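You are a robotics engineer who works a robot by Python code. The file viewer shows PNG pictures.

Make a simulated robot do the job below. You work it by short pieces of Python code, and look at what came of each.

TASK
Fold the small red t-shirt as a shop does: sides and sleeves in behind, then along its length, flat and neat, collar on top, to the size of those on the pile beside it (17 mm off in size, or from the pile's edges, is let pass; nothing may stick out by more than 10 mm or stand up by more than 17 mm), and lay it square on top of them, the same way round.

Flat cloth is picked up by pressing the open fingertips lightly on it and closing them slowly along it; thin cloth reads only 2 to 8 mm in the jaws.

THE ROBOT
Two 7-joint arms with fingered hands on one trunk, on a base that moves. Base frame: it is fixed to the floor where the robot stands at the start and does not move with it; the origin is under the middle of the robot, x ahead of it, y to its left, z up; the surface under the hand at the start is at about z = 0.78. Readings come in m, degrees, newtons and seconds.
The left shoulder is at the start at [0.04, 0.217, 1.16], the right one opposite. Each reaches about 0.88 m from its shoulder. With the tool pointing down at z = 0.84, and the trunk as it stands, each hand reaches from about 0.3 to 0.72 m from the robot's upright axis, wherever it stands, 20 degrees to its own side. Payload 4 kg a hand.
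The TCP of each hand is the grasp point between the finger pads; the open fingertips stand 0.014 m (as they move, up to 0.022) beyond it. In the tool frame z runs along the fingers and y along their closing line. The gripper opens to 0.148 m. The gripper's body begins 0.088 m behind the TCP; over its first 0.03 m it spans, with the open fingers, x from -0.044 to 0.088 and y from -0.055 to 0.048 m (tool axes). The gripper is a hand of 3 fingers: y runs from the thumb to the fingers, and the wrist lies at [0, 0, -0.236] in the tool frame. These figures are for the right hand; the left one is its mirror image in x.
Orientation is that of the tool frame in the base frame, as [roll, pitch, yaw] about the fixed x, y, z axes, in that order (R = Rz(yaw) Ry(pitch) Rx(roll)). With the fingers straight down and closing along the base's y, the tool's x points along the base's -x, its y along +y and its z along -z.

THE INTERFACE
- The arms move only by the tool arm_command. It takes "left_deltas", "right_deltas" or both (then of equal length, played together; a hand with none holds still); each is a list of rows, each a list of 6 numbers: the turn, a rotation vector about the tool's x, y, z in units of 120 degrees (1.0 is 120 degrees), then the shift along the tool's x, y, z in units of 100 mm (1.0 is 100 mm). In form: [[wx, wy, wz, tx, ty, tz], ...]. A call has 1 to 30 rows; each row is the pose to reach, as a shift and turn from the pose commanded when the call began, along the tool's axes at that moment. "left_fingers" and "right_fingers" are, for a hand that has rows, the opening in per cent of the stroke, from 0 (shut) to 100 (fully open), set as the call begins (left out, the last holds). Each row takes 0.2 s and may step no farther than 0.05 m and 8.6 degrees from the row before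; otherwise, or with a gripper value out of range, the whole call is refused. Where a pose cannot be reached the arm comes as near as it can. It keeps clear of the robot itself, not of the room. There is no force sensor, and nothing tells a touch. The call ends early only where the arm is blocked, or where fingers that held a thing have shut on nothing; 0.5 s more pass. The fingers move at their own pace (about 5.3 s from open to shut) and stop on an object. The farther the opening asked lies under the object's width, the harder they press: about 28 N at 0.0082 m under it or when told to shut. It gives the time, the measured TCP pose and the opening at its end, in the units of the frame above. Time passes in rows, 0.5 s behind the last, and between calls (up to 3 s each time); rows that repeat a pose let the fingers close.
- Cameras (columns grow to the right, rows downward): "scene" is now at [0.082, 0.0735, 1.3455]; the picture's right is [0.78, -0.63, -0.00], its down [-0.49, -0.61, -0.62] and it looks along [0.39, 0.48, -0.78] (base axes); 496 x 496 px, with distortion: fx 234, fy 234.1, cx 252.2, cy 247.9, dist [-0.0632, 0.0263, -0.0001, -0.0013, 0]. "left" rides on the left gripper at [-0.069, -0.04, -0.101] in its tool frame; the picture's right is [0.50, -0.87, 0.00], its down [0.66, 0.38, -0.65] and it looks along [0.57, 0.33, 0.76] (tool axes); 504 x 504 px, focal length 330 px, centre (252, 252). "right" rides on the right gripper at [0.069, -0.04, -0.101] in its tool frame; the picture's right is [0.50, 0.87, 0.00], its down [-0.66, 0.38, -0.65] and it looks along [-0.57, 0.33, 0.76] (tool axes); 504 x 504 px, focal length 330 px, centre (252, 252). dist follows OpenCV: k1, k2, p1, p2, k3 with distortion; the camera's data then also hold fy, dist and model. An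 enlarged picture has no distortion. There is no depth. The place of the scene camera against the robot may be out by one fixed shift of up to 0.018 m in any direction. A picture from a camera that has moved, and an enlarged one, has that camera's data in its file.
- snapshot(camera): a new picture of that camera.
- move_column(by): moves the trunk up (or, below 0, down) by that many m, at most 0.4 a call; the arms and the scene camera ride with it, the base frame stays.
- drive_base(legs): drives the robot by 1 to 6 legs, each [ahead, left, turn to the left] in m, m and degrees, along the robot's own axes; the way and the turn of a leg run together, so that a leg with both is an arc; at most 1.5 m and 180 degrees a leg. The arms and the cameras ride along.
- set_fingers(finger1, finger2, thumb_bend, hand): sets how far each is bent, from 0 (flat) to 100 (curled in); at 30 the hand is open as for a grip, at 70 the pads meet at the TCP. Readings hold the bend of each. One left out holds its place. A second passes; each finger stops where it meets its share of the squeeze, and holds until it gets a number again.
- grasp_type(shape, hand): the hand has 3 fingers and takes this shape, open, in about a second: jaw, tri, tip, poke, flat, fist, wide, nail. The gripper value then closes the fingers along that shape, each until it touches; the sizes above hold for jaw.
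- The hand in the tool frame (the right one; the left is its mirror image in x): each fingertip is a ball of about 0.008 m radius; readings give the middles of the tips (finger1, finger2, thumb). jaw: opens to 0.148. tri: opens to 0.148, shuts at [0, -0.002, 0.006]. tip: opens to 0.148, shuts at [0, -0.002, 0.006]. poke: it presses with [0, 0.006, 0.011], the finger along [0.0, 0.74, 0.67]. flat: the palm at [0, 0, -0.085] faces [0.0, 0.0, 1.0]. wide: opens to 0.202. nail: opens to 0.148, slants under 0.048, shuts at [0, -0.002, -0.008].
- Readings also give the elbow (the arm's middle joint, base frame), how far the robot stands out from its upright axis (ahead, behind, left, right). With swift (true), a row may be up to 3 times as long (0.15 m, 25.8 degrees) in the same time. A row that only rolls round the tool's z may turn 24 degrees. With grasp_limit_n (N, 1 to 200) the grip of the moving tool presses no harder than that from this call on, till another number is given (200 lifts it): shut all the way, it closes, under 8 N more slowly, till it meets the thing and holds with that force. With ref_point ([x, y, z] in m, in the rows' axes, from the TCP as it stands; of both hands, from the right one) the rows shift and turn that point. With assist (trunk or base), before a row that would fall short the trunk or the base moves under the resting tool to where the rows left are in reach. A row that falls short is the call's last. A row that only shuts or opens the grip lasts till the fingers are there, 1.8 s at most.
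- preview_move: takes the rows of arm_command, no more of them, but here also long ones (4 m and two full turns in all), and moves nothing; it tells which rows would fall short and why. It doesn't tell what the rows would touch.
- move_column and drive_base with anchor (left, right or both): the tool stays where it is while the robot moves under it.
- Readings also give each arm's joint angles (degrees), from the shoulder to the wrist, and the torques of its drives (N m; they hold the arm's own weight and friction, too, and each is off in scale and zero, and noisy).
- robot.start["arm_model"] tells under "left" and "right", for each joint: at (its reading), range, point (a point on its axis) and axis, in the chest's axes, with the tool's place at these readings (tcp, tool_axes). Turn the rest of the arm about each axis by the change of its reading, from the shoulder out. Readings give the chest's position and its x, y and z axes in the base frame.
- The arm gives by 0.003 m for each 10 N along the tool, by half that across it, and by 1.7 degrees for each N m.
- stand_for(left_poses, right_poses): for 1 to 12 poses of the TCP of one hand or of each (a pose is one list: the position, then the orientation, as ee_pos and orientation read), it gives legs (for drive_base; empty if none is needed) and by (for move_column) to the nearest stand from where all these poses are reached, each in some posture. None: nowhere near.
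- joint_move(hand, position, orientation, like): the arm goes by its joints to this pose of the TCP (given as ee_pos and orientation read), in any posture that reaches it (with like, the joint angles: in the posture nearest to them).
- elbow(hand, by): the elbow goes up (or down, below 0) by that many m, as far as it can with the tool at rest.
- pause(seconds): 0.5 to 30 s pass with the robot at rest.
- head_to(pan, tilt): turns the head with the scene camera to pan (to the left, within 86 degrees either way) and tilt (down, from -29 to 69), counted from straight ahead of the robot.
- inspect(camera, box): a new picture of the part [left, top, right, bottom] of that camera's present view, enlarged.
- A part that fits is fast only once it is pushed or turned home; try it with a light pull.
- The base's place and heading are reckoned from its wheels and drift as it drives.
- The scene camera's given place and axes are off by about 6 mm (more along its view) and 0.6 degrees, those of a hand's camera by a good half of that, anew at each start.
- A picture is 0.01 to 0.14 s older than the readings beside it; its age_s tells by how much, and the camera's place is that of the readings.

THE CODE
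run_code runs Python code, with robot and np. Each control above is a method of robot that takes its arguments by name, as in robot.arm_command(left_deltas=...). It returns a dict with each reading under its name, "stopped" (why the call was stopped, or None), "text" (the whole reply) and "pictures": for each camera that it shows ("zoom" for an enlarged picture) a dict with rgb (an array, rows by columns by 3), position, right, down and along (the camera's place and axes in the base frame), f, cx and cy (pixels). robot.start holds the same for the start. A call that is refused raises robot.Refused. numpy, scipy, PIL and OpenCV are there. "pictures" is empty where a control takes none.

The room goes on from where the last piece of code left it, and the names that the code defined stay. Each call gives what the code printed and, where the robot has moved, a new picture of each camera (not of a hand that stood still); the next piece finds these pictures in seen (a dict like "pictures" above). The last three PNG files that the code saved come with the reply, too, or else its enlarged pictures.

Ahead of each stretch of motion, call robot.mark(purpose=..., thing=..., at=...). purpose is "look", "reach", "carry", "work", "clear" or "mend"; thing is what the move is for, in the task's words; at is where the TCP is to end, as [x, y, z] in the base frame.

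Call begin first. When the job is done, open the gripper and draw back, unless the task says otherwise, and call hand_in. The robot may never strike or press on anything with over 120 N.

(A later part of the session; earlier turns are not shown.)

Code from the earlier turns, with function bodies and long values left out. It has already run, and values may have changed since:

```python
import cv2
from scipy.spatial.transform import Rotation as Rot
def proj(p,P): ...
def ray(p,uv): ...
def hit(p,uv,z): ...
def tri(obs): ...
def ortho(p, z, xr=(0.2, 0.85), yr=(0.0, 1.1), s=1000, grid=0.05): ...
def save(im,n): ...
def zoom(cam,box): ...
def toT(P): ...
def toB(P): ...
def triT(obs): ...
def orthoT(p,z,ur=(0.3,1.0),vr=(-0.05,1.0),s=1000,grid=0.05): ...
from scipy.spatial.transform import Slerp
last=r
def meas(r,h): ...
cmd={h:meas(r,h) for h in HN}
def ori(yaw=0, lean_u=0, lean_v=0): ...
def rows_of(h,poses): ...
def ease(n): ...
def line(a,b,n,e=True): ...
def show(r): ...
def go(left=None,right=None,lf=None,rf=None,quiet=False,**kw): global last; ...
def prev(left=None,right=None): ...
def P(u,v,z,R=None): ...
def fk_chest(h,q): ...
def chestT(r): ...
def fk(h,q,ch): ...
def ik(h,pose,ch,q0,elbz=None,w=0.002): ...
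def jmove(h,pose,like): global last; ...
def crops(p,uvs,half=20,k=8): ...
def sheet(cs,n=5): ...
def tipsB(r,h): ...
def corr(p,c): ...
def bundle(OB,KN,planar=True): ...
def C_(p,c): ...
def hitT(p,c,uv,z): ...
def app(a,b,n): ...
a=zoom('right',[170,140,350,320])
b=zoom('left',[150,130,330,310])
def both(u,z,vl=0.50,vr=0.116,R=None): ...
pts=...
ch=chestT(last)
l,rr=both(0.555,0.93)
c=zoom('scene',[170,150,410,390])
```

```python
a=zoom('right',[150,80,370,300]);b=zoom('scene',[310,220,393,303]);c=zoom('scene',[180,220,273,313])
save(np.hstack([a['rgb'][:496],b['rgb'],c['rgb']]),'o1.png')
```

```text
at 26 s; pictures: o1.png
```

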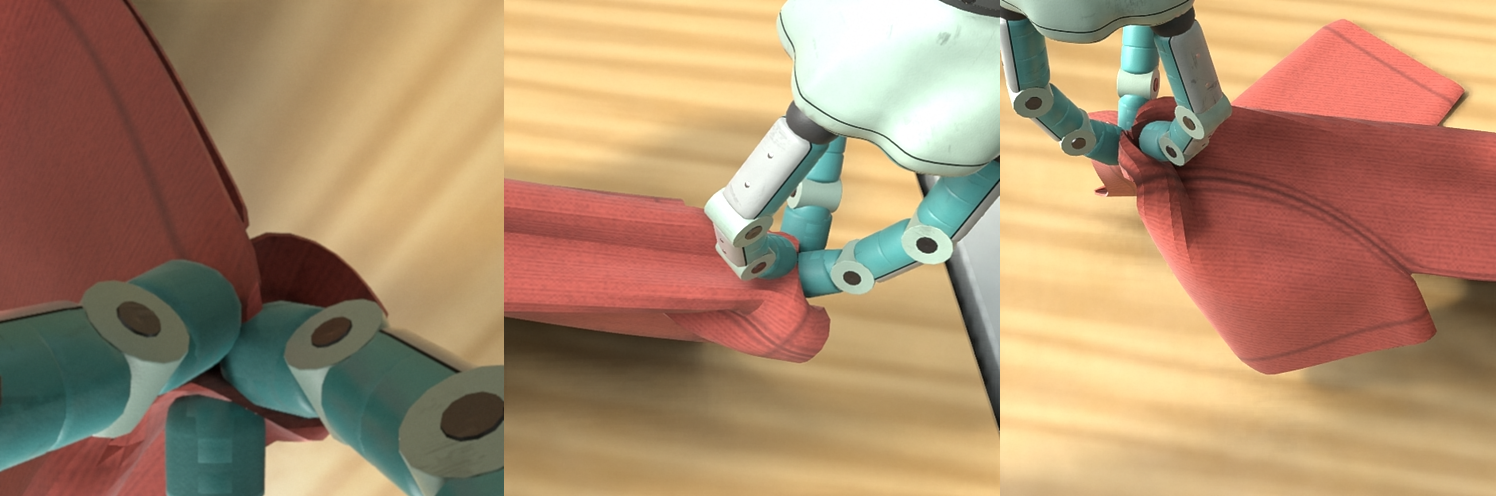

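```python
d=zoom('left',[300,290,440,430]); e=zoom('right',[220,160,310,290]); f=zoom('scene',[325,240,385,300])
save(np.hstack([d['rgb'][:496],np.clip(e['rgb'][:496].astype(float)*1.5,0,255).astype(np.uint8),f['rgb']]),'o1.png')
def hitV(p,c,uv,v):
    q=C_(p,c); o=toT(q['position']); dd=toT(ray(q,uv)); return (o+dd*(v-o[1])/dd[1]).round(3)
for uv in [(135,0),(180,70),(220,160),(245,222),(252,236),(290,235),(340,262),(385,312),(328,425),(290,420),(225,380)]:
    print(uv,[hitV(a,'right',uv,v) for v in (0.09,0.10,0.11,0.12)])
print(e['rgb'].shape)
```

```text
(135, 0) [array([0.585, 0.09 , 0.865]), array([0.585, 0.1  , 0.827]), array([0.584, 0.11 , 0.79 ]), array([0.583, 0.12 , 0.752])]
(180, 70) [array([0.574, 0.09 , 0.889]), array([0.571, 0.1  , 0.857]), array([0.567, 0.11 , 0.824]), array([0.564, 0.12 , 0.792])]
(220, 160) [array([0.565, 0.09 , 0.917]), array([0.56 , 0.1  , 0.891]), array([0.555, 0.11 , 0.866]), array([0.549, 0.12 , 0.84 ])]
(245, 222) [array([0.561, 0.09 , 0.933]), array([0.555, 0.1  , 0.911]), array([0.548, 0.11 , 0.889]), array([0.542, 0.12 , 0.867])]
(252, 236) [array([0.56 , 0.09 , 0.936]), array([0.553, 0.1  , 0.915]), array([0.547, 0.11 , 0.893]), array([0.54 , 0.12 , 0.872])]
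(290, 235) [array([0.553, 0.09 , 0.929]), array([0.545, 0.1  , 0.907]), array([0.537, 0.11 , 0.884]), array([0.529, 0.12 , 0.861])]
(340, 262) [array([0.544, 0.09 , 0.93 ]), array([0.534, 0.1  , 0.907]), array([0.524, 0.11 , 0.884]), array([0.514, 0.12 , 0.861])]
(385, 312) [array([0.537, 0.09 , 0.938]), array([0.525, 0.1  , 0.917]), array([0.513, 0.11 , 0.896]), array([0.502, 0.12 , 0.875])]
(328, 425) [array([0.551, 0.09 , 0.969]), array([0.542, 0.1  , 0.956]), array([0.534, 0.11 , 0.942]), array([0.525, 0.12 , 0.928])]
(290, 420) [array([0.556, 0.09 , 0.971]), array([0.548, 0.1  , 0.958]), array([0.541, 0.11 , 0.945]), array([0.534, 0.12 , 0.931])]
(225, 380) [array([0.564, 0.09 , 0.969]), array([0.558, 0.1  , 0.956]), array([0.553, 0.11 , 0.942]), array([0.547, 0.12 , 0.928])]
(504, 504, 3)
at 26 s; pictures: o1.png
```

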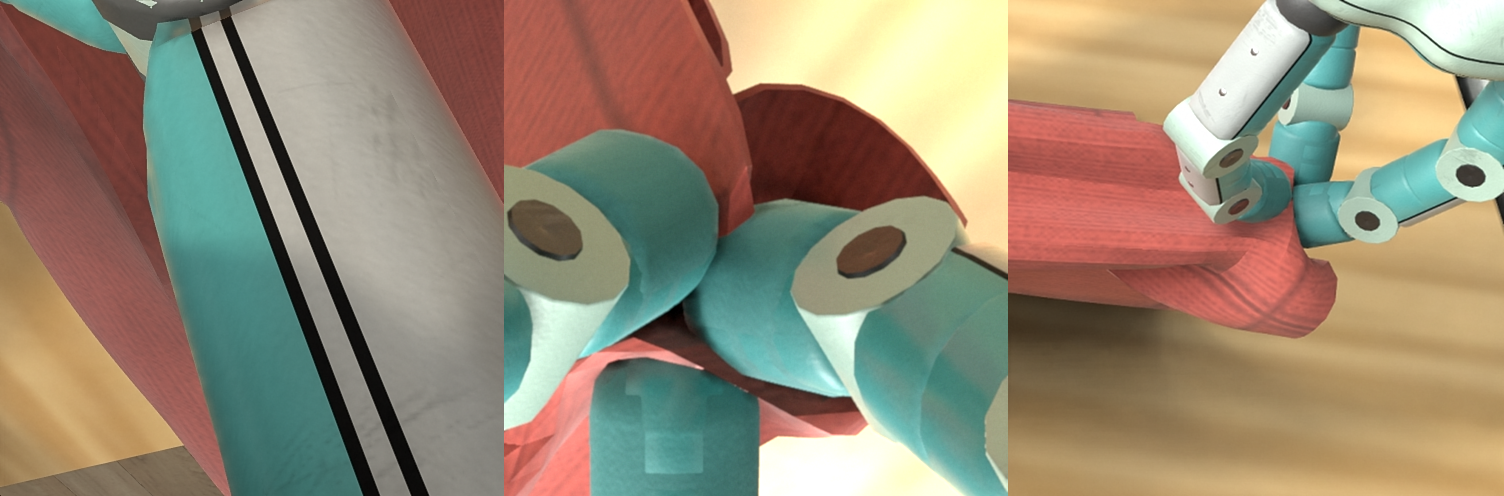

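```python
from scipy.interpolate import PchipInterpolator, CubicSpline
def spline(poses,n,e=True):
    ps=np.array([p for p,_ in poses]); d=np.r_[0,np.cumsum(np.linalg.norm(np.diff(ps,axis=0),axis=1)+1e-6)]; d/=d[-1]
    cs=CubicSpline(d,ps,bc_type='natural'); sl=Slerp(d,Rot.from_matrix([R for _,R in poses]))
    s=ease(n) if e else np.arange(1,n+1)/n
    return [(cs(t),sl(min(1,t)).as_matrix()) for t in s]
robot.mark(purpose='work',thing='red t-shirt (lift by the fold line to turn it over)',at=list(toB([0.385,0.50,1.165])))
way=[(0.52,1.04),(0.46,1.13),(0.385,1.165)]
r=go(left=spline([cmd['left']]+[both(*p)[0] for p in way],15),right=spline([cmd['right']]+[both(*p)[1] for p in way],15))
```

```text
t 29.2 stopped None
left pos [0.3848 0.4997 1.1652] err mm [-0.2 -0.3  0.2] rot err [ 0.   0.1 -0.1] open 0.0034 bend [68.0, 68.0, 70.0]
   q [130.6, 44.1, -90.6, 120.9, -92.5, 121.6, 37.6] tau [12.4, -2.68, 4.16, -3.42, -0.29, 0.3, 0.16] elbow [0.308 0.763 1.344]
   tips [[-0.0073, 0.0099, 0.0054], [0.0131, 0.0082, 0.001], [0.0001, -0.0008, 0.0049]]
right pos [0.3834 0.1151 1.1656] err mm [-1.6 -0.9  1.6] rot err [-0.  -0.1  0. ] open 0.0055 bend [71.0, 68.0, 70.0]
   q [133.2, 46.2, -93.6, 121.4, -91.6, 120.7, 35.8] tau [14.86, 0.36, 6.88, -4.64, -0.34, 0.29, 0.12] elbow [ 0.295 -0.145  1.347]
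   tips [[-0.0017, 0.0099, 0.0057], [-0.0148, 0.0083, 0.0001], [-0.0003, -0.0051, 0.0048]]
out [0.39, 0.28, 0.51, 0.52] chest [0.057 0.314 1.16 ] trunk [-0.331, 0.175]
["left joints allow a turn about the tool's z of: [210.0, -130.0]", "right joints allow a turn about the tool's z of: [140.0, -200.0]"]
at 29 s; pictures: scene, right, left
```

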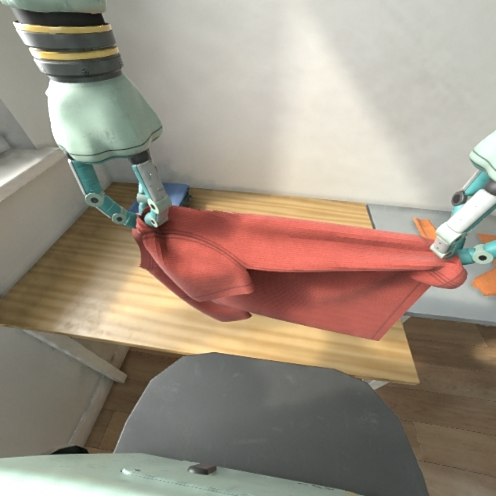

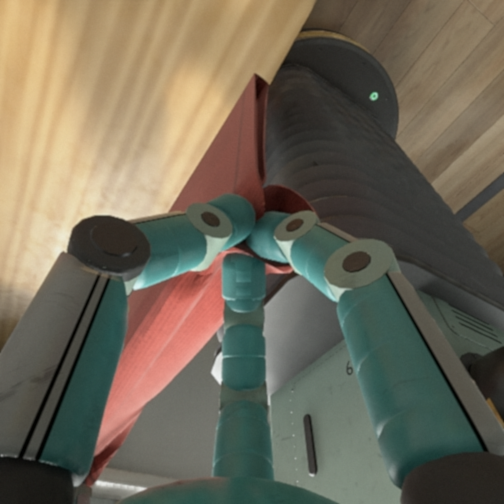

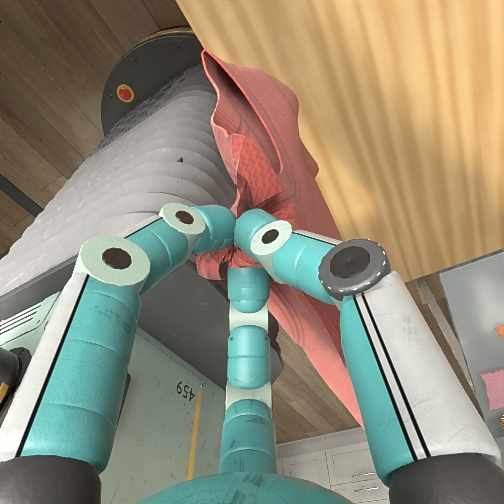

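```python
a=zoom('scene',[120,180,300,360]);b=zoom('left',[180,30,370,220]);c=zoom('right',[170,50,350,230])
save(np.hstack([a['rgb'],b['rgb'][:496],c['rgb'][:496]]),'o1.png')
print(triT([(C_(seen['scene'],'scene'),(380,340)),(C_(seen['right'],'right'),(256,73))]))
```

```text
(array([0.3727, 0.1081, 0.9188]), array([0.0046, 0.0046]))
at 31 s; pictures: o1.png
```

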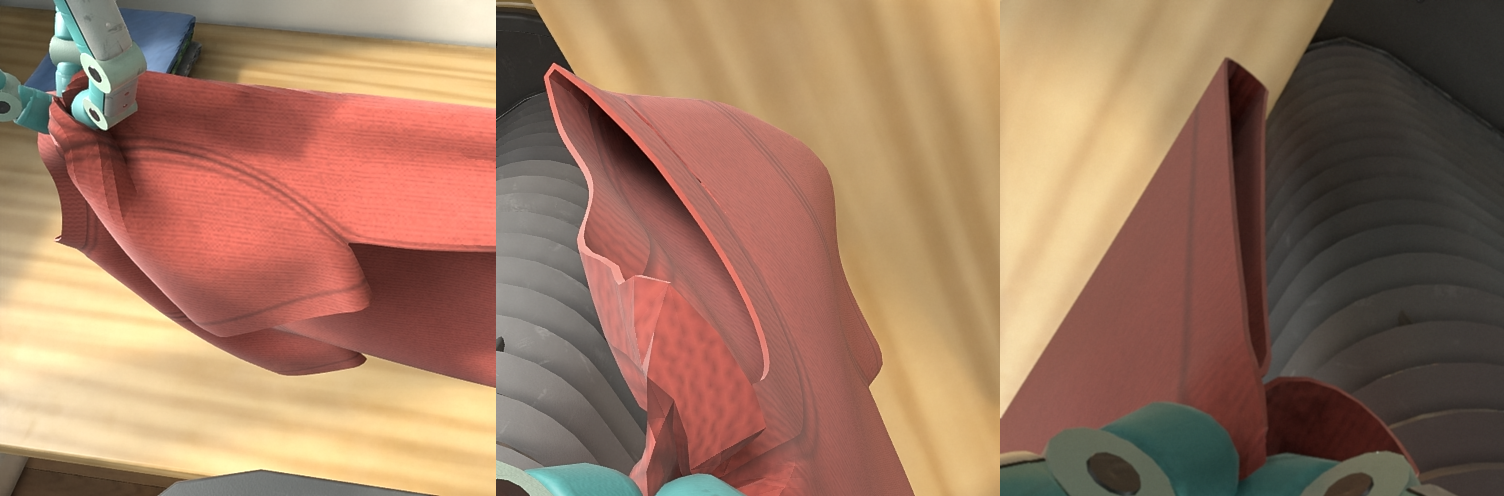

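```python
robot.mark(purpose='work',thing='red t-shirt (lay face down, first side folded in)',at=list(toB([0.715,0.50,0.812])))
way=[(0.41,1.125),(0.50,1.04),(0.60,0.94),(0.68,0.855),(0.715,0.812)]
r=go(left=spline([cmd['left']]+[both(*p)[0] for p in way],24),right=spline([cmd['right']]+[both(*p)[1] for p in way],24))
c=zoom('scene',[170,160,400,390])
```

```text
t 36.5 stopped None
left pos [0.717  0.4996 0.8114] err mm [ 2.  -0.4 -0.6] rot err [ 0.   0.2 -0.2] open 0.0034 bend [68.0, 68.0, 70.0]
   q [84.4, 12.8, -106.0, 37.5, -105.9, 89.4, -2.4] tau [23.02, 1.57, 3.23, -1.71, -0.61, -0.12, 0.15] elbow [0.453 0.583 1.117]
   tips [[-0.0073, 0.0099, 0.0054], [0.0131, 0.0082, 0.001], [0.0001, -0.0008, 0.0049]]
right pos [0.715  0.1149 0.8125] err mm [-0.  -1.1  1.5] rot err [ 0.  -0.   0.1] open 0.0053 bend [71.0, 68.0, 70.0]
   q [85.3, 14.9, -107.8, 40.2, -104.1, 88.1, -1.5] tau [29.48, 5.32, 5.05, -3.27, -0.87, -0.1, 0.12] elbow [0.452 0.031 1.122]
   tips [[-0.0017, 0.0099, 0.0057], [-0.0148, 0.0083, 0.0001], [-0.0003, -0.0051, 0.0048]]
out [0.72, 0.28, 0.34, 0.36] chest [0.06  0.314 1.16 ] trunk [-0.331, 0.175]
["left joints allow a turn about the tool's z of: [170.0, -180.0]", "right joints allow a turn about the tool's z of: [180.0, -170.0]"]
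at 37 s; pictures: scene, right, left, 054_zoom.png
```

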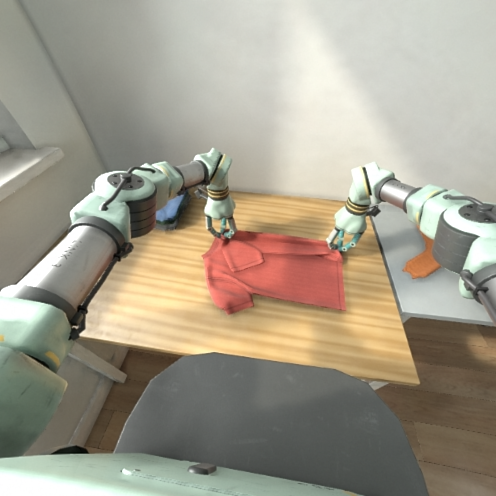

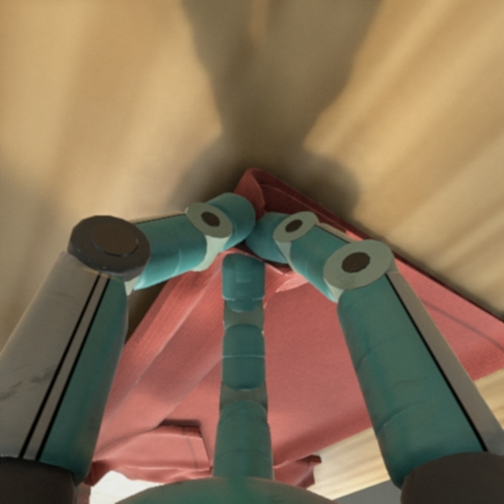

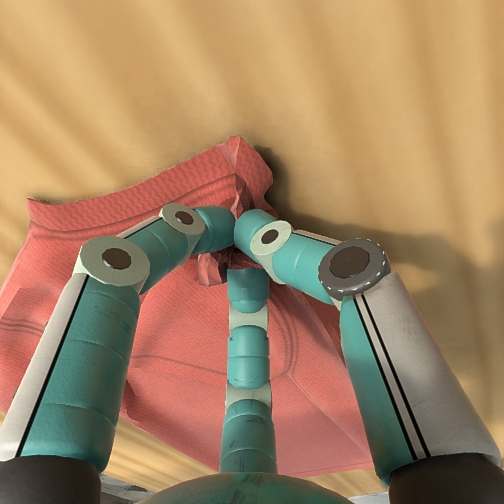

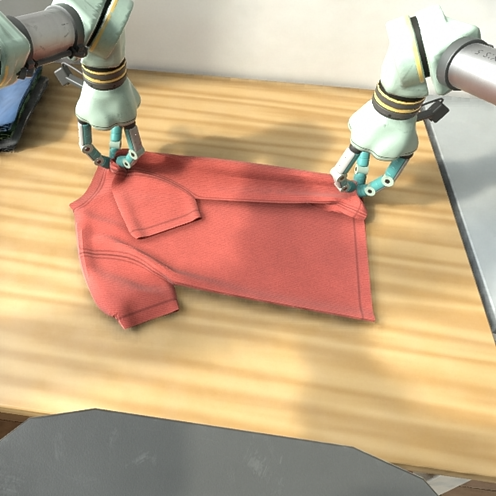

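```python
def top(box=(170,180,380,390),z=0.788,ur=(0.33,0.83),vr=(0.0,0.65),s=1600,name='o1.png'):
    c=zoom('scene',list(box)); save(orthoT(C_(c,'scene'),z,ur=ur,vr=vr,s=s),name); return c
c=top()
a=zoom('scene',[190,245,273,328]); b=zoom('scene',[290,215,373,298])
save(np.hstack([a['rgb'],b['rgb']]),'o2.png')
```

```text
at 37 s; pictures: o1.png, o2.png
```

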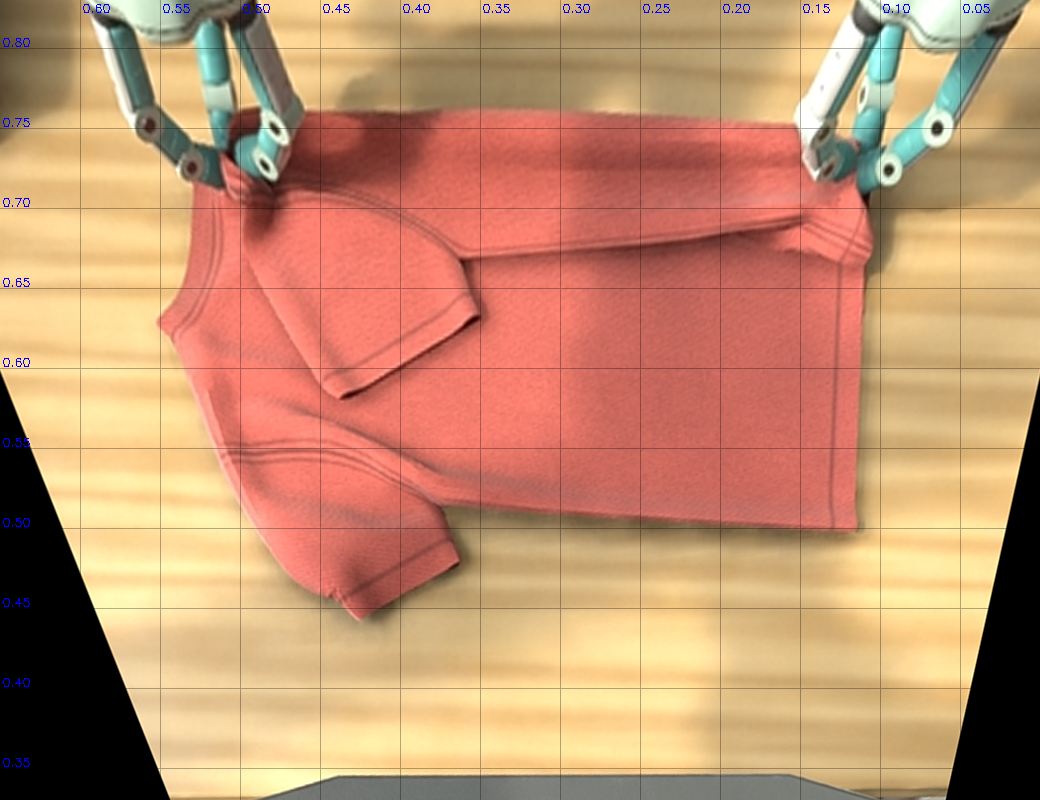

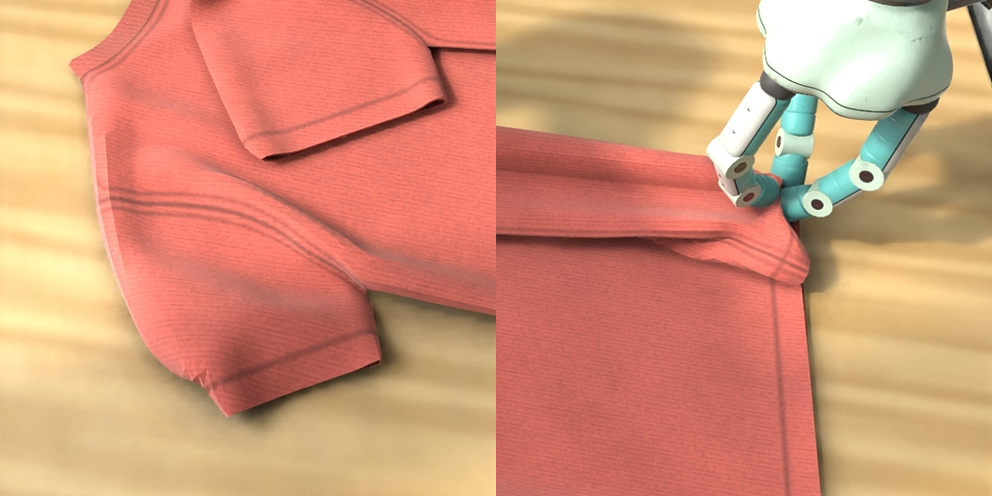

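```python
robot.mark(purpose='work',thing='red t-shirt (draw the fold flat)',at=list(toB([0.755,0.50,0.81])))
Rl=ori(lean_u=8)
tl_,tr_=P(0.757,0.502,0.811,Rl),P(0.755,0.114,0.809,Rl)
prev([tl_],[tr_])
r=go(left=line(cmd['left'],tl_,6),right=line(cmd['right'],tr_,6))
c=top()
```

```text
every row is in reach
left fingertips at the last pose, as now bent (base frame): [[0.614, 0.664, 0.804], [0.62, 0.645, 0.809], [0.626, 0.66, 0.806]]
right fingertips at the last pose, as now bent (base frame): [[0.7, 0.28, 0.803], [0.698, 0.293, 0.809], [0.714, 0.281, 0.806]]
t 38.5 stopped None
left pos [0.7603 0.5009 0.8095] err mm [ 3.3 -1.1 -1.5] rot err [-0.1  0.2 -0.1] open 0.0034 bend [68.0, 68.0, 70.0]
   q [82.5, 8.5, -103.8, 26.4, -105.8, 81.7, -5.1] tau [24.41, 3.29, 2.04, -1.41, -0.79, -0.26, 0.15] elbow [0.454 0.555 1.106]
   tips [[-0.0073, 0.0099, 0.0054], [0.0131, 0.0082, 0.001], [0.0001, -0.0008, 0.0049]]
right pos [0.756  0.1133 0.8102] err mm [ 1.  -0.7  1.2] rot err [0.2 0.4 0.1] open 0.0041 bend [71.0, 68.0, 70.0]
   q [83.5, 11.8, -105.6, 31.6, -104.4, 80.6, -3.0] tau [30.65, 5.57, 3.71, -3.28, -0.99, -0.11, 0.15] elbow [0.453 0.051 1.111]
   tips [[-0.0023, 0.0106, 0.0064], [-0.0148, 0.0083, 0.0001], [-0.0003, -0.0051, 0.0048]]
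out [0.75, 0.28, 0.31, 0.33] chest [0.06  0.314 1.16 ] trunk [-0.331, 0.175]
["left joints allow a turn about the tool's z of: [160.0, -180.0]", "right joints allow a turn about the tool's z of: [180.0, -170.0]"]
at 38 s; pictures: scene, right, left, o1.png
```

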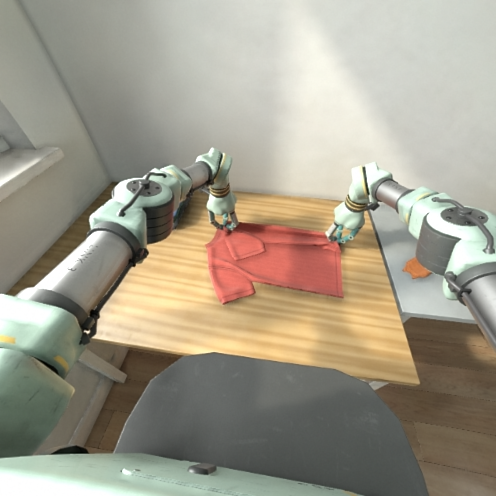

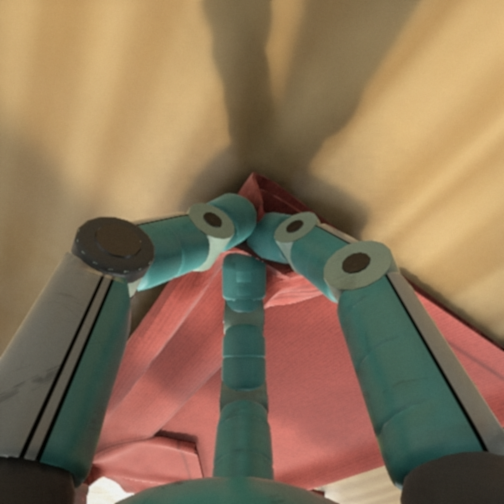

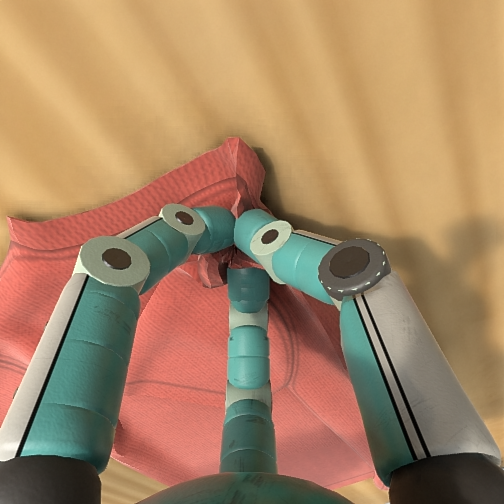

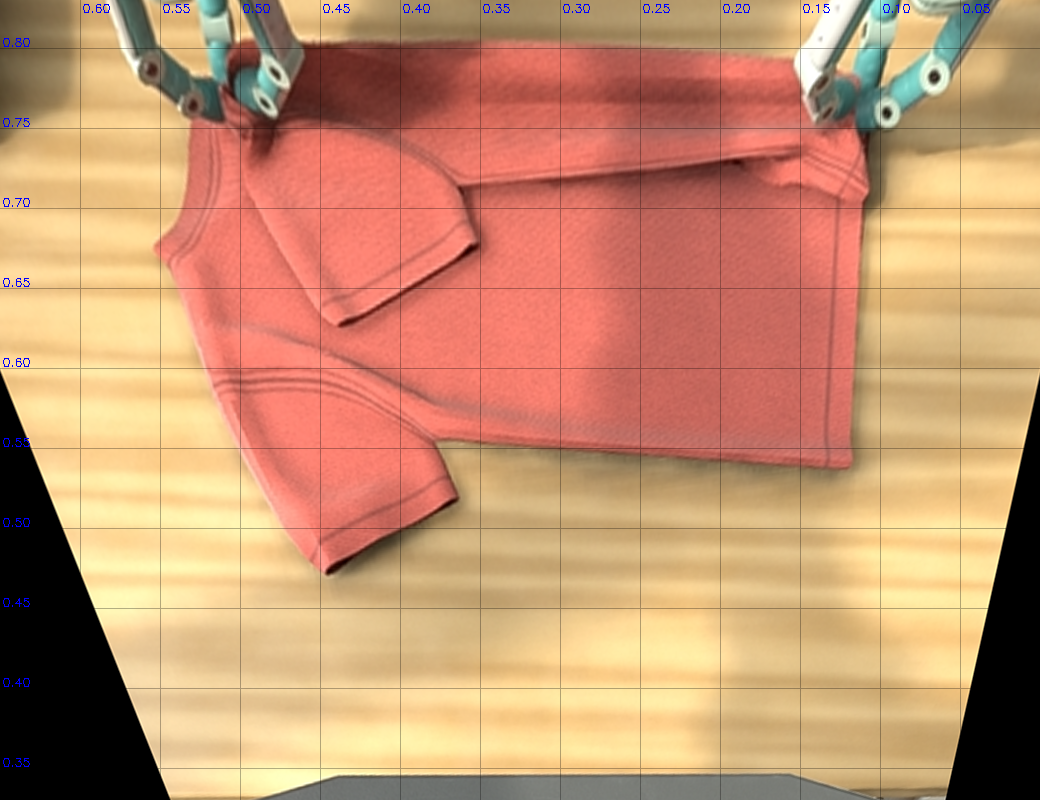

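```python
robot.mark(purpose='clear',thing='red t-shirt',at=list(toB([0.73,0.51,0.90])))
def hold(h,n): return [cmd[h]]*n
def rel(h,d,R=None): return (cmd[h][0]+np.array(d,float),cmd[h][1] if R is None else R)
r=go(left=hold('left',1),right=hold('right',1),lf=32,rf=32,quiet=True)
r=go(left=spline([cmd['left'],rel('left',(0,0.002,0.04)),P(0.71,0.53,0.91)],8),right=spline([cmd['right'],rel('right',(0,-0.002,0.04)),P(0.71,0.09,0.91)],8))
c=top()
```

```text
["left joints allow a turn about the tool's z of: [160.0, -180.0]", "right joints allow a turn about the tool's z of: [170.0, -170.0]"]
t 43.5 stopped None
left pos [0.7104 0.5302 0.9102] err mm [0.4 0.2 0.2] rot err [ 0.   0.1 -0.1] open 0.048 bend [57.0, 57.0, 57.0]
   q [95.3, 20.0, -107.7, 48.8, -105.5, 97.6, -2.9] tau [23.4, 0.98, 4.55, -0.66, -0.32, -0.13, 0.23] elbow [0.445 0.629 1.184]
   tips [[-0.0275, 0.0164, 0.0065], [0.0269, 0.0159, 0.0062], [0.0004, -0.0315, 0.0064]]
right pos [0.7081 0.0889 0.9118] err mm [-1.9 -1.1  1.8] rot err [-0.1 -0.1  0.1] open 0.0492 bend [57.0, 57.0, 57.0]
   q [96.3, 21.4, -109.5, 50.6, -103.7, 96.2, -2.3] tau [28.56, 3.23, 6.41, -3.45, -0.19, 0.04, 0.11] elbow [ 0.442 -0.01   1.189]
   tips [[0.028, 0.016, 0.0054], [-0.0279, 0.0163, 0.0061], [0.0, -0.0322, 0.0058]]
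out [0.73, 0.28, 0.39, 0.4] chest [0.06  0.314 1.16 ] trunk [-0.331, 0.175]
["left joints allow a turn about the tool's z of: [160.0, -180.0]", "right joints allow a turn about the tool's z of: [180.0, -160.0]"]
at 43 s; pictures: scene, right, left, o1.png
```

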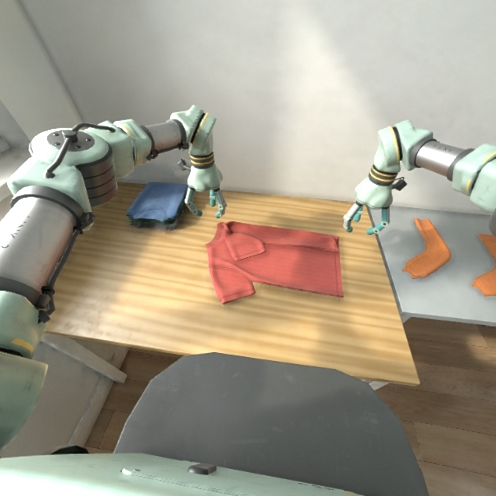

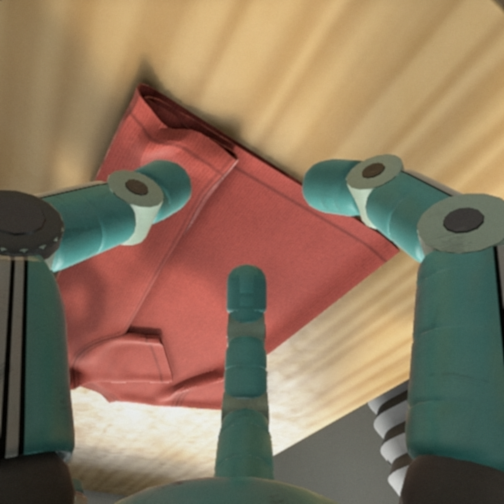

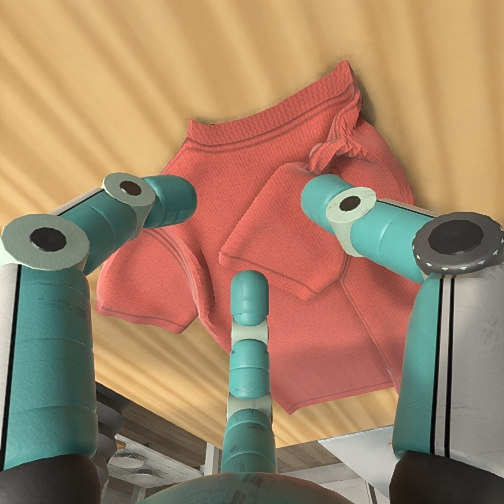

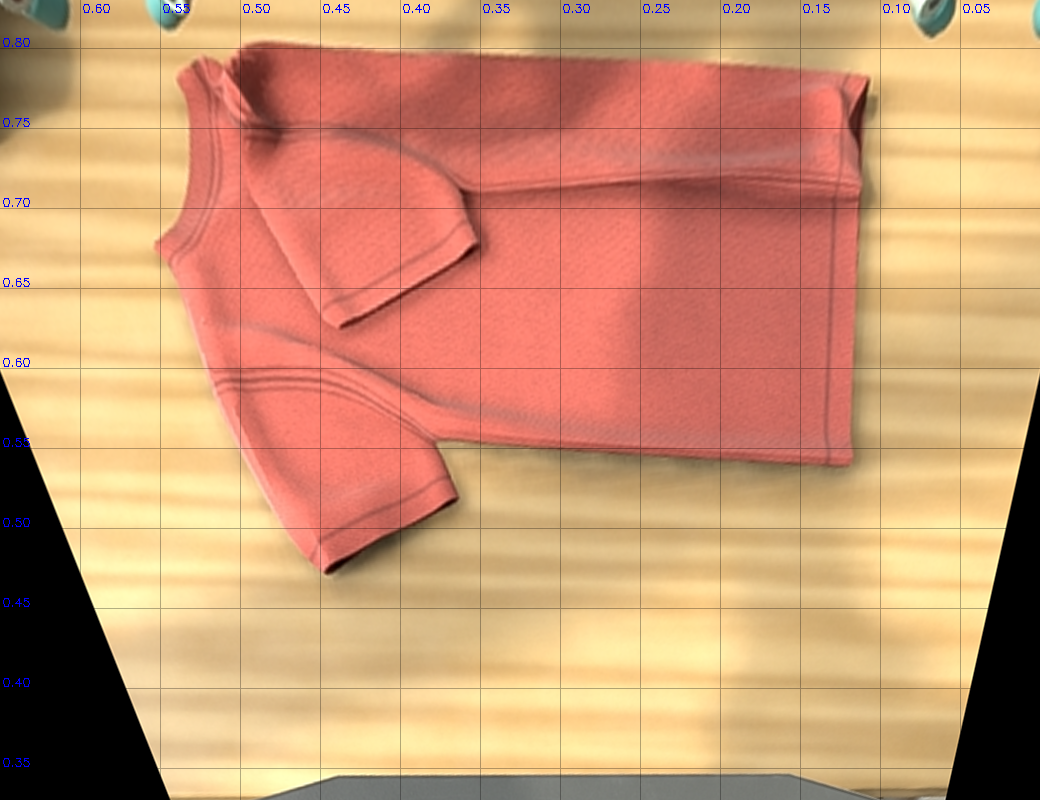

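```python
S5=dict(seen)
a=zoom('left',[270,45,420,195]);b=zoom('scene',[200,205,270,275]);c2=zoom('right',[100,65,260,225]);d=zoom('left',[85,170,265,350])
save(np.hstack([a['rgb'][:496],b['rgb']]),'o1.png');save(np.hstack([c2['rgb'],d['rgb']]),'o2.png')
save(np.hstack([orthoT(C_(S5['left'],'left'),0.79,ur=(0.45,0.83),vr=(0.05,0.6),s=1400),orthoT(C_(S5['right'],'right'),0.79,ur=(0.45,0.83),vr=(0.05,0.6),s=1400)]),'o3.png')
```

```text
at 43 s; pictures: o1.png, o2.png, o3.png
```

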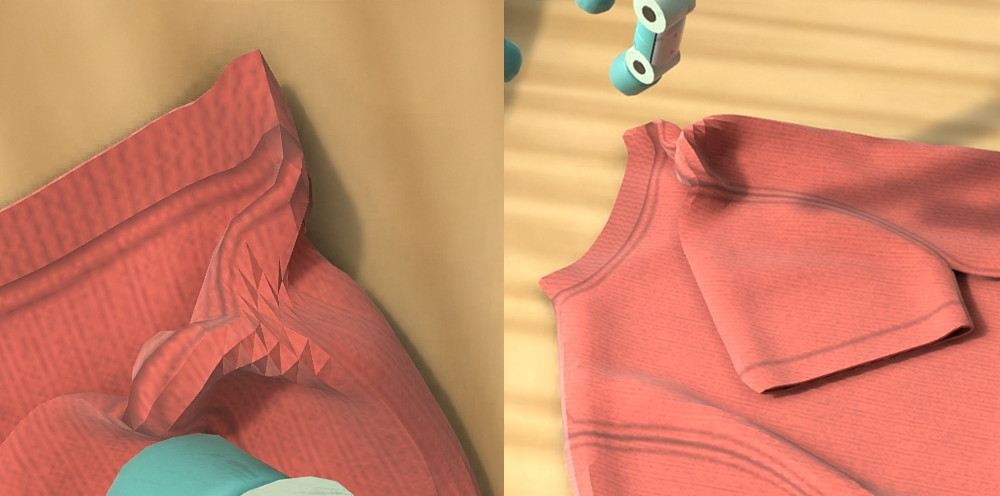

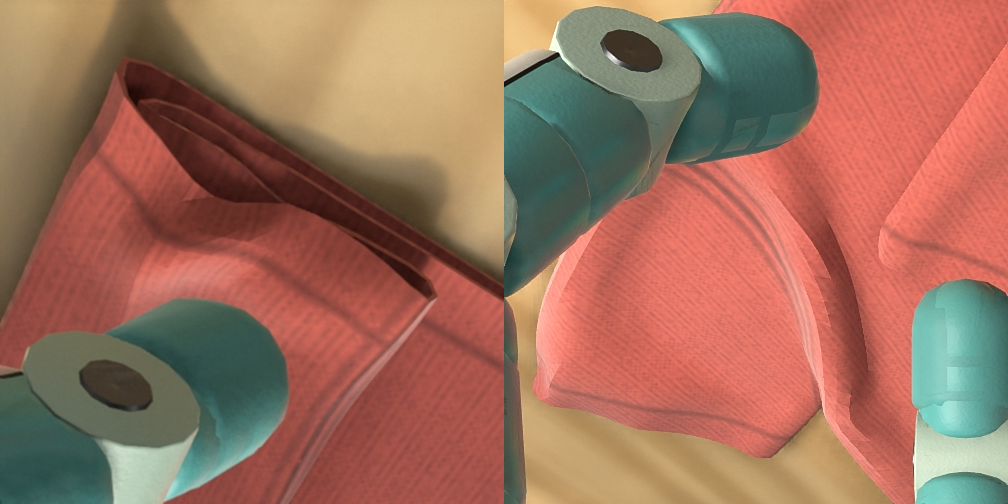

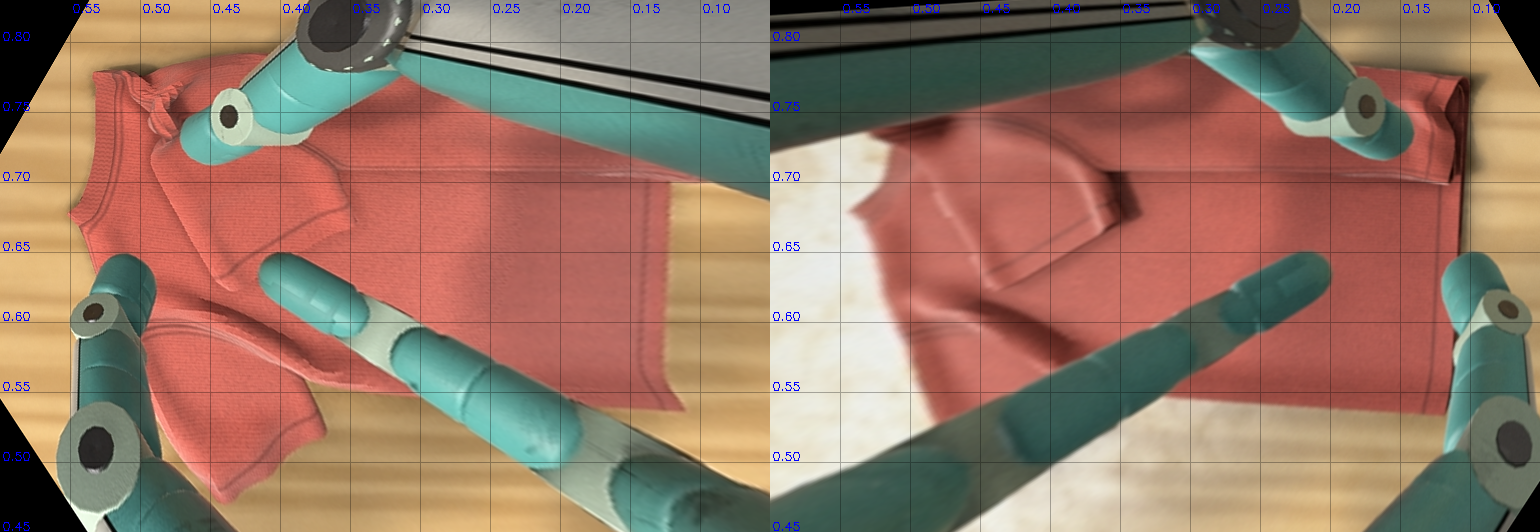

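```python
sc=C_(zoom('scene',[195,200,355,360]),'scene'); Lc=C_(S5['left'],'left'); Rc=C_(S5['right'],'right')
save(cv2.resize(sc['rgb'],None,fx=2,fy=2,interpolation=cv2.INTER_CUBIC),'o1.png')
save(cv2.resize(Lc['rgb'],None,fx=2,fy=2,interpolation=cv2.INTER_CUBIC),'o2.png')
save(cv2.resize(Rc['rgb'],None,fx=2,fy=2,interpolation=cv2.INTER_CUBIC),'o3.png')
```

```text
at 43 s; pictures: o1.png, o2.png, o3.png
```

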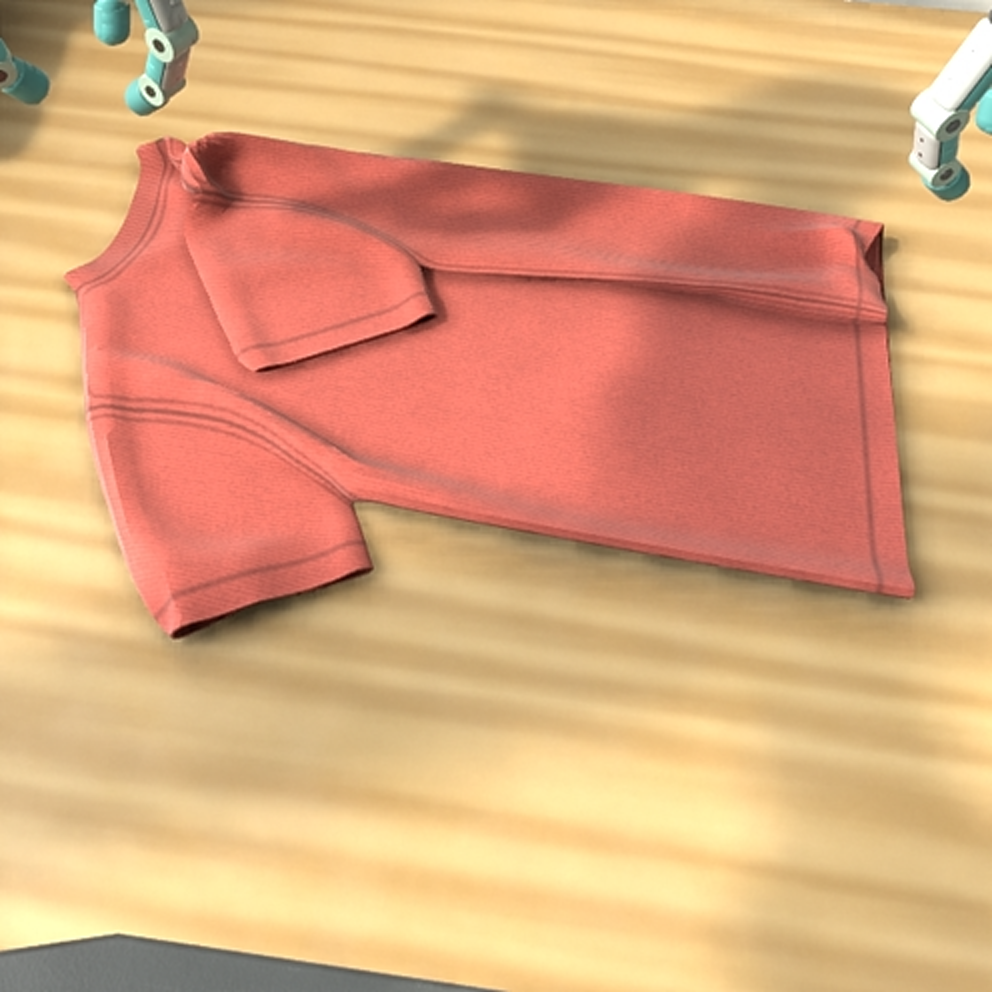

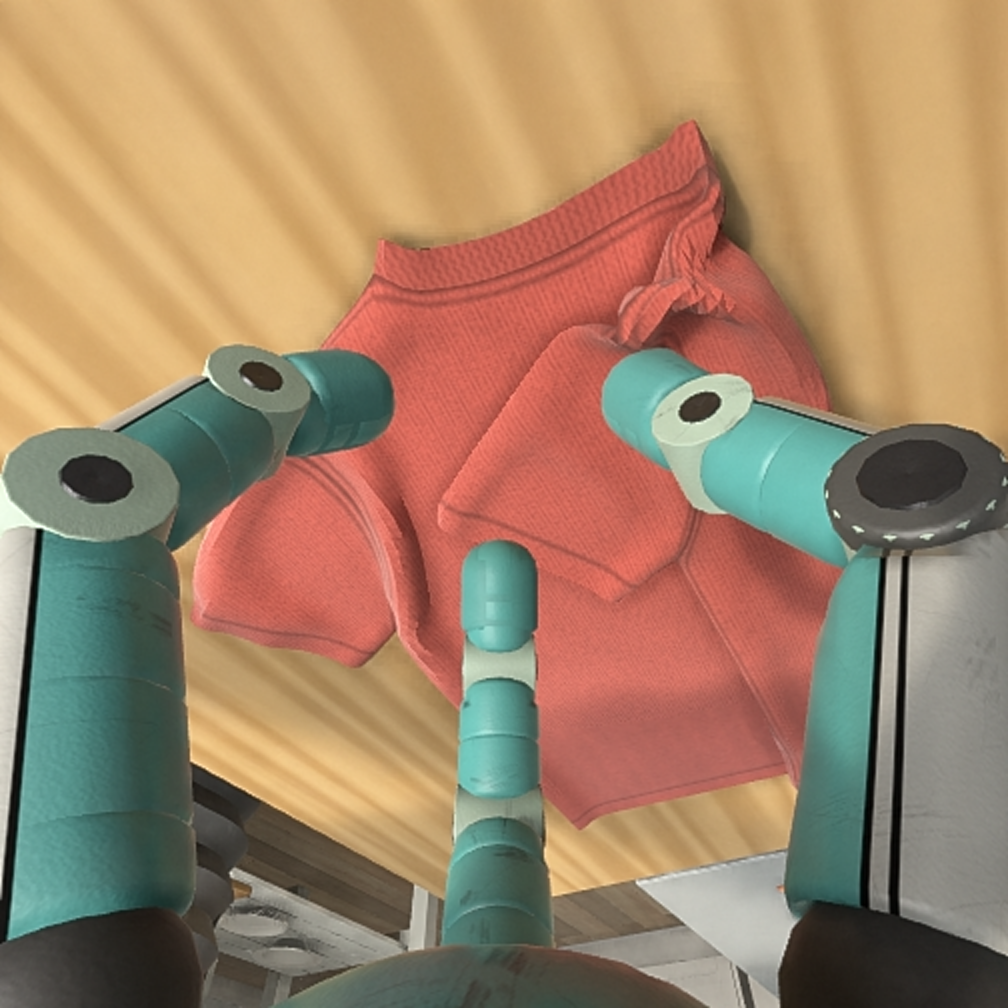

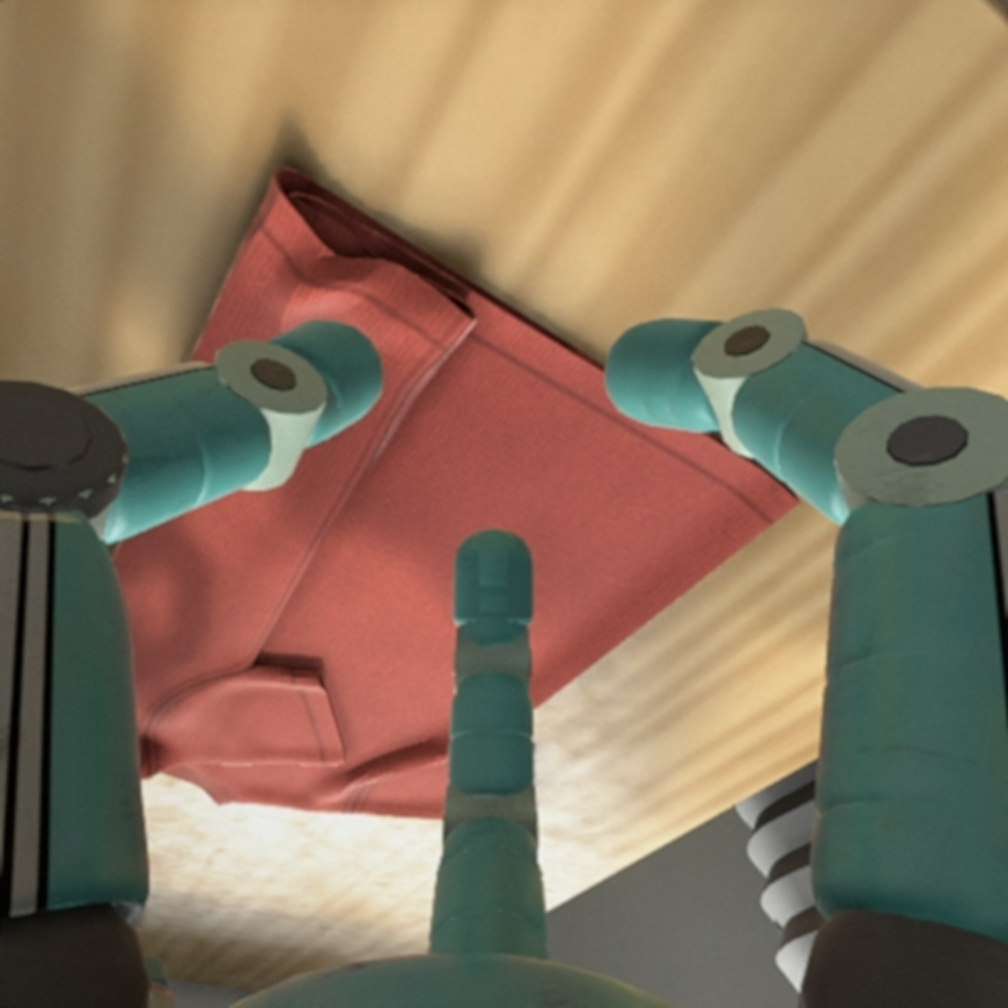

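```python
def h2(uv): return (np.array(uv,float)+0.5)/2-0.5
def T3(s=None,l=None,r=None):
    o=[(p,h2(uv)) for p,uv in((sc,s),(Lc,l),(Rc,r)) if uv is not None]; return triT(o)
print('far tip',T3((252,371),(440,530),(346,762)))
print('far cuff',T3((434,312),(618,602),(322,678)))
print('far pit',T3((421,265),(680,562),(252,664)))
print('flap hem',T3((887,321),None,(474,318)))
print('bump',T3((862,252),None,(335,255)))
print('fold hem',T3((884,224),None,(280,170)))
print('neck near',T3((64,276),(380,240),(220,804)))
print('neck far',T3((138,147),(694,120)))
print('near tip',T3((172,634),(196,622)))
print('near cuff',T3((372,567),(360,667)))
print('near pit',T3((354,501),(397,628)))
print('near hem',T3((914,597),(582,831)))
print('crumple',T3((184,170),(625,305)))
```

```text
far tip (array([0.6223, 0.4365, 0.7919]), array([0.0026, 0.0022, 0.0014]))
far cuff (array([0.6723, 0.3496, 0.7937]), array([0.0019, 0.0012, 0.0024]))
far pit (array([0.7091, 0.3601, 0.7912]), array([0.0017, 0.0017, 0.0015]))
flap hem (array([0.7008, 0.114 , 0.7947]), array([0.0009, 0.0009]))
bump (array([0.7517, 0.1204, 0.7917]), array([0.0024, 0.0024]))
fold hem (array([0.7763, 0.1052, 0.7906]), array([0.0031, 0.0031]))
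neck near (array([0.6767, 0.5526, 0.7863]), array([0.0017, 0.0015, 0.0011]))
neck far (array([0.7777, 0.5358, 0.794 ]), array([0.0014, 0.0014]))
near tip (array([0.4726, 0.4441, 0.7907]), array([0.0024, 0.0024]))
near cuff (array([0.5199, 0.3635, 0.7873]), array([0.0001, 0.0001]))
near pit (array([0.5564, 0.3776, 0.7837]), array([0.0006, 0.0006]))
near hem (array([0.5396, 0.1173, 0.792 ]), array([0.0026, 0.0026]))
crumple (array([0.7405, 0.5004, 0.8129]), array([0.0012, 0.0012]))
at 43 s; pictures: none, as the robot has not moved
```

```python
robot.mark(purpose='mend',thing='red t-shirt (first flap, laid too far in)',at=list(toB([0.647,0.433,0.799])))
tl_,tr_=P(0.647,0.433,0.7988),P(0.719,0.130,0.7975)
def via(a,b,n,dz=0.035):
    m=(b[0]+np.array([0,0,dz])+0.12*np.r_[(a[0]-b[0])[:2],0],b[1])
    return spline([a,m,b],n)
r=go(left=via(cmd['left'],tl_,10),right=via(cmd['right'],tr_,10))
```

```text
t 46.6 stopped None
left pos [0.6471 0.433  0.7988] err mm [0.1 0.  0. ] rot err [ 0.   0.1 -0.1] open 0.048 bend [57.0, 57.0, 57.0]
   q [85.2, 17.8, -106.1, 67.2, -112.4, 85.5, 24.7] tau [21.06, 0.43, 5.82, -0.27, -0.15, -0.09, 0.11] elbow [0.448 0.615 1.123]
   tips [[-0.0275, 0.0164, 0.0065], [0.0269, 0.0159, 0.0062], [0.0004, -0.0315, 0.0064]]
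right pos [0.7181 0.1292 0.7989] err mm [-0.9 -0.8  1.4] rot err [-0.1 -0.1  0.1] open 0.0492 bend [57.0, 57.0, 57.0]
   q [83.5, 11.7, -108.0, 35.4, -103.4, 87.2, -2.5] tau [29.15, 4.53, 4.85, -2.68, -0.33, 0.09, 0.12] elbow [0.453 0.051 1.111]
   tips [[0.028, 0.016, 0.0054], [-0.0279, 0.0163, 0.0061], [0.0, -0.0322, 0.0058]]
out [0.74, 0.28, 0.38, 0.34] chest [0.059 0.314 1.16 ] trunk [-0.331, 0.175]
["left joints allow a turn about the tool's z of: [190.0, -170.0]", "right joints allow a turn about the tool's z of: [180.0, -170.0]"]
at 47 s; pictures: scene, right, left
```

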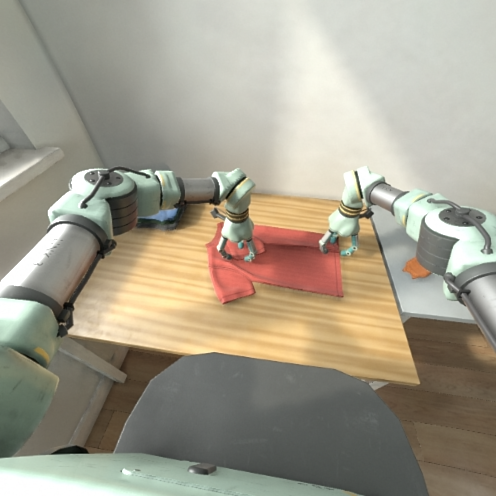

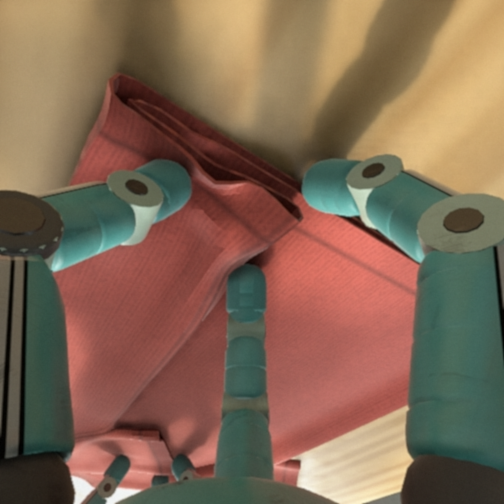

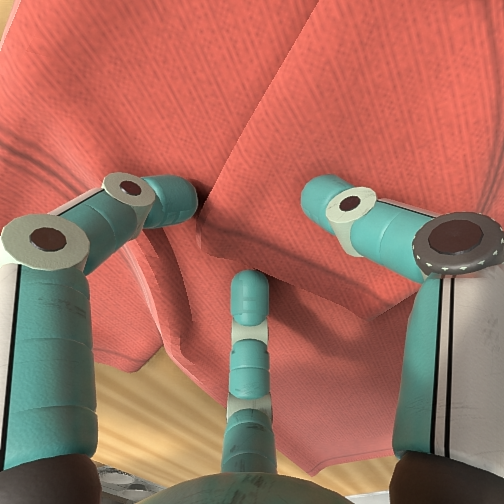

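```python
r=go(left=hold('left',2),right=hold('right',2),lf=0,rf=0,grasp_limit_n=8)
a=zoom('right',[150,120,370,340]);b=zoom('left',[140,120,360,340]);save(np.hstack([a['rgb'],b['rgb']]),'o1.png')
```

```text
t 49.8 stopped None
left pos [0.6471 0.4328 0.7993] err mm [ 0.1 -0.2  0.5] rot err [ 0.   0.1 -0.1] open 0.0 bend [68.0, 68.0, 70.0]
   q [85.2, 17.8, -106.1, 67.1, -112.4, 85.5, 24.7] tau [20.2, 1.35, 4.67, -0.03, -0.24, 0.07, 0.16] elbow [0.448 0.615 1.123]
   tips [[-0.0077, 0.0052, 0.0079], [0.0077, 0.0044, 0.0084], [0.0, -0.0101, 0.0071]]
right pos [0.718  0.1292 0.7997] err mm [-1.  -0.8  2.2] rot err [ 0.  -0.1  0.1] open 0.0 bend [68.0, 68.0, 70.0]
   q [83.6, 11.6, -108.0, 35.3, -103.4, 87.3, -2.6] tau [26.81, 4.05, 4.13, -2.69, -0.32, 0.09, 0.11] elbow [0.453 0.051 1.111]
   tips [[0.01, 0.0045, 0.0072], [-0.0104, 0.0062, 0.008], [0.0001, -0.009, 0.0077]]
out [0.72, 0.28, 0.38, 0.34] chest [0.059 0.314 1.16 ] trunk [-0.331, 0.175]
["left joints allow a turn about the tool's z of: [190.0, -170.0]", "right joints allow a turn about the tool's z of: [180.0, -170.0]"]
at 50 s; pictures: scene, right, left, o1.png
```

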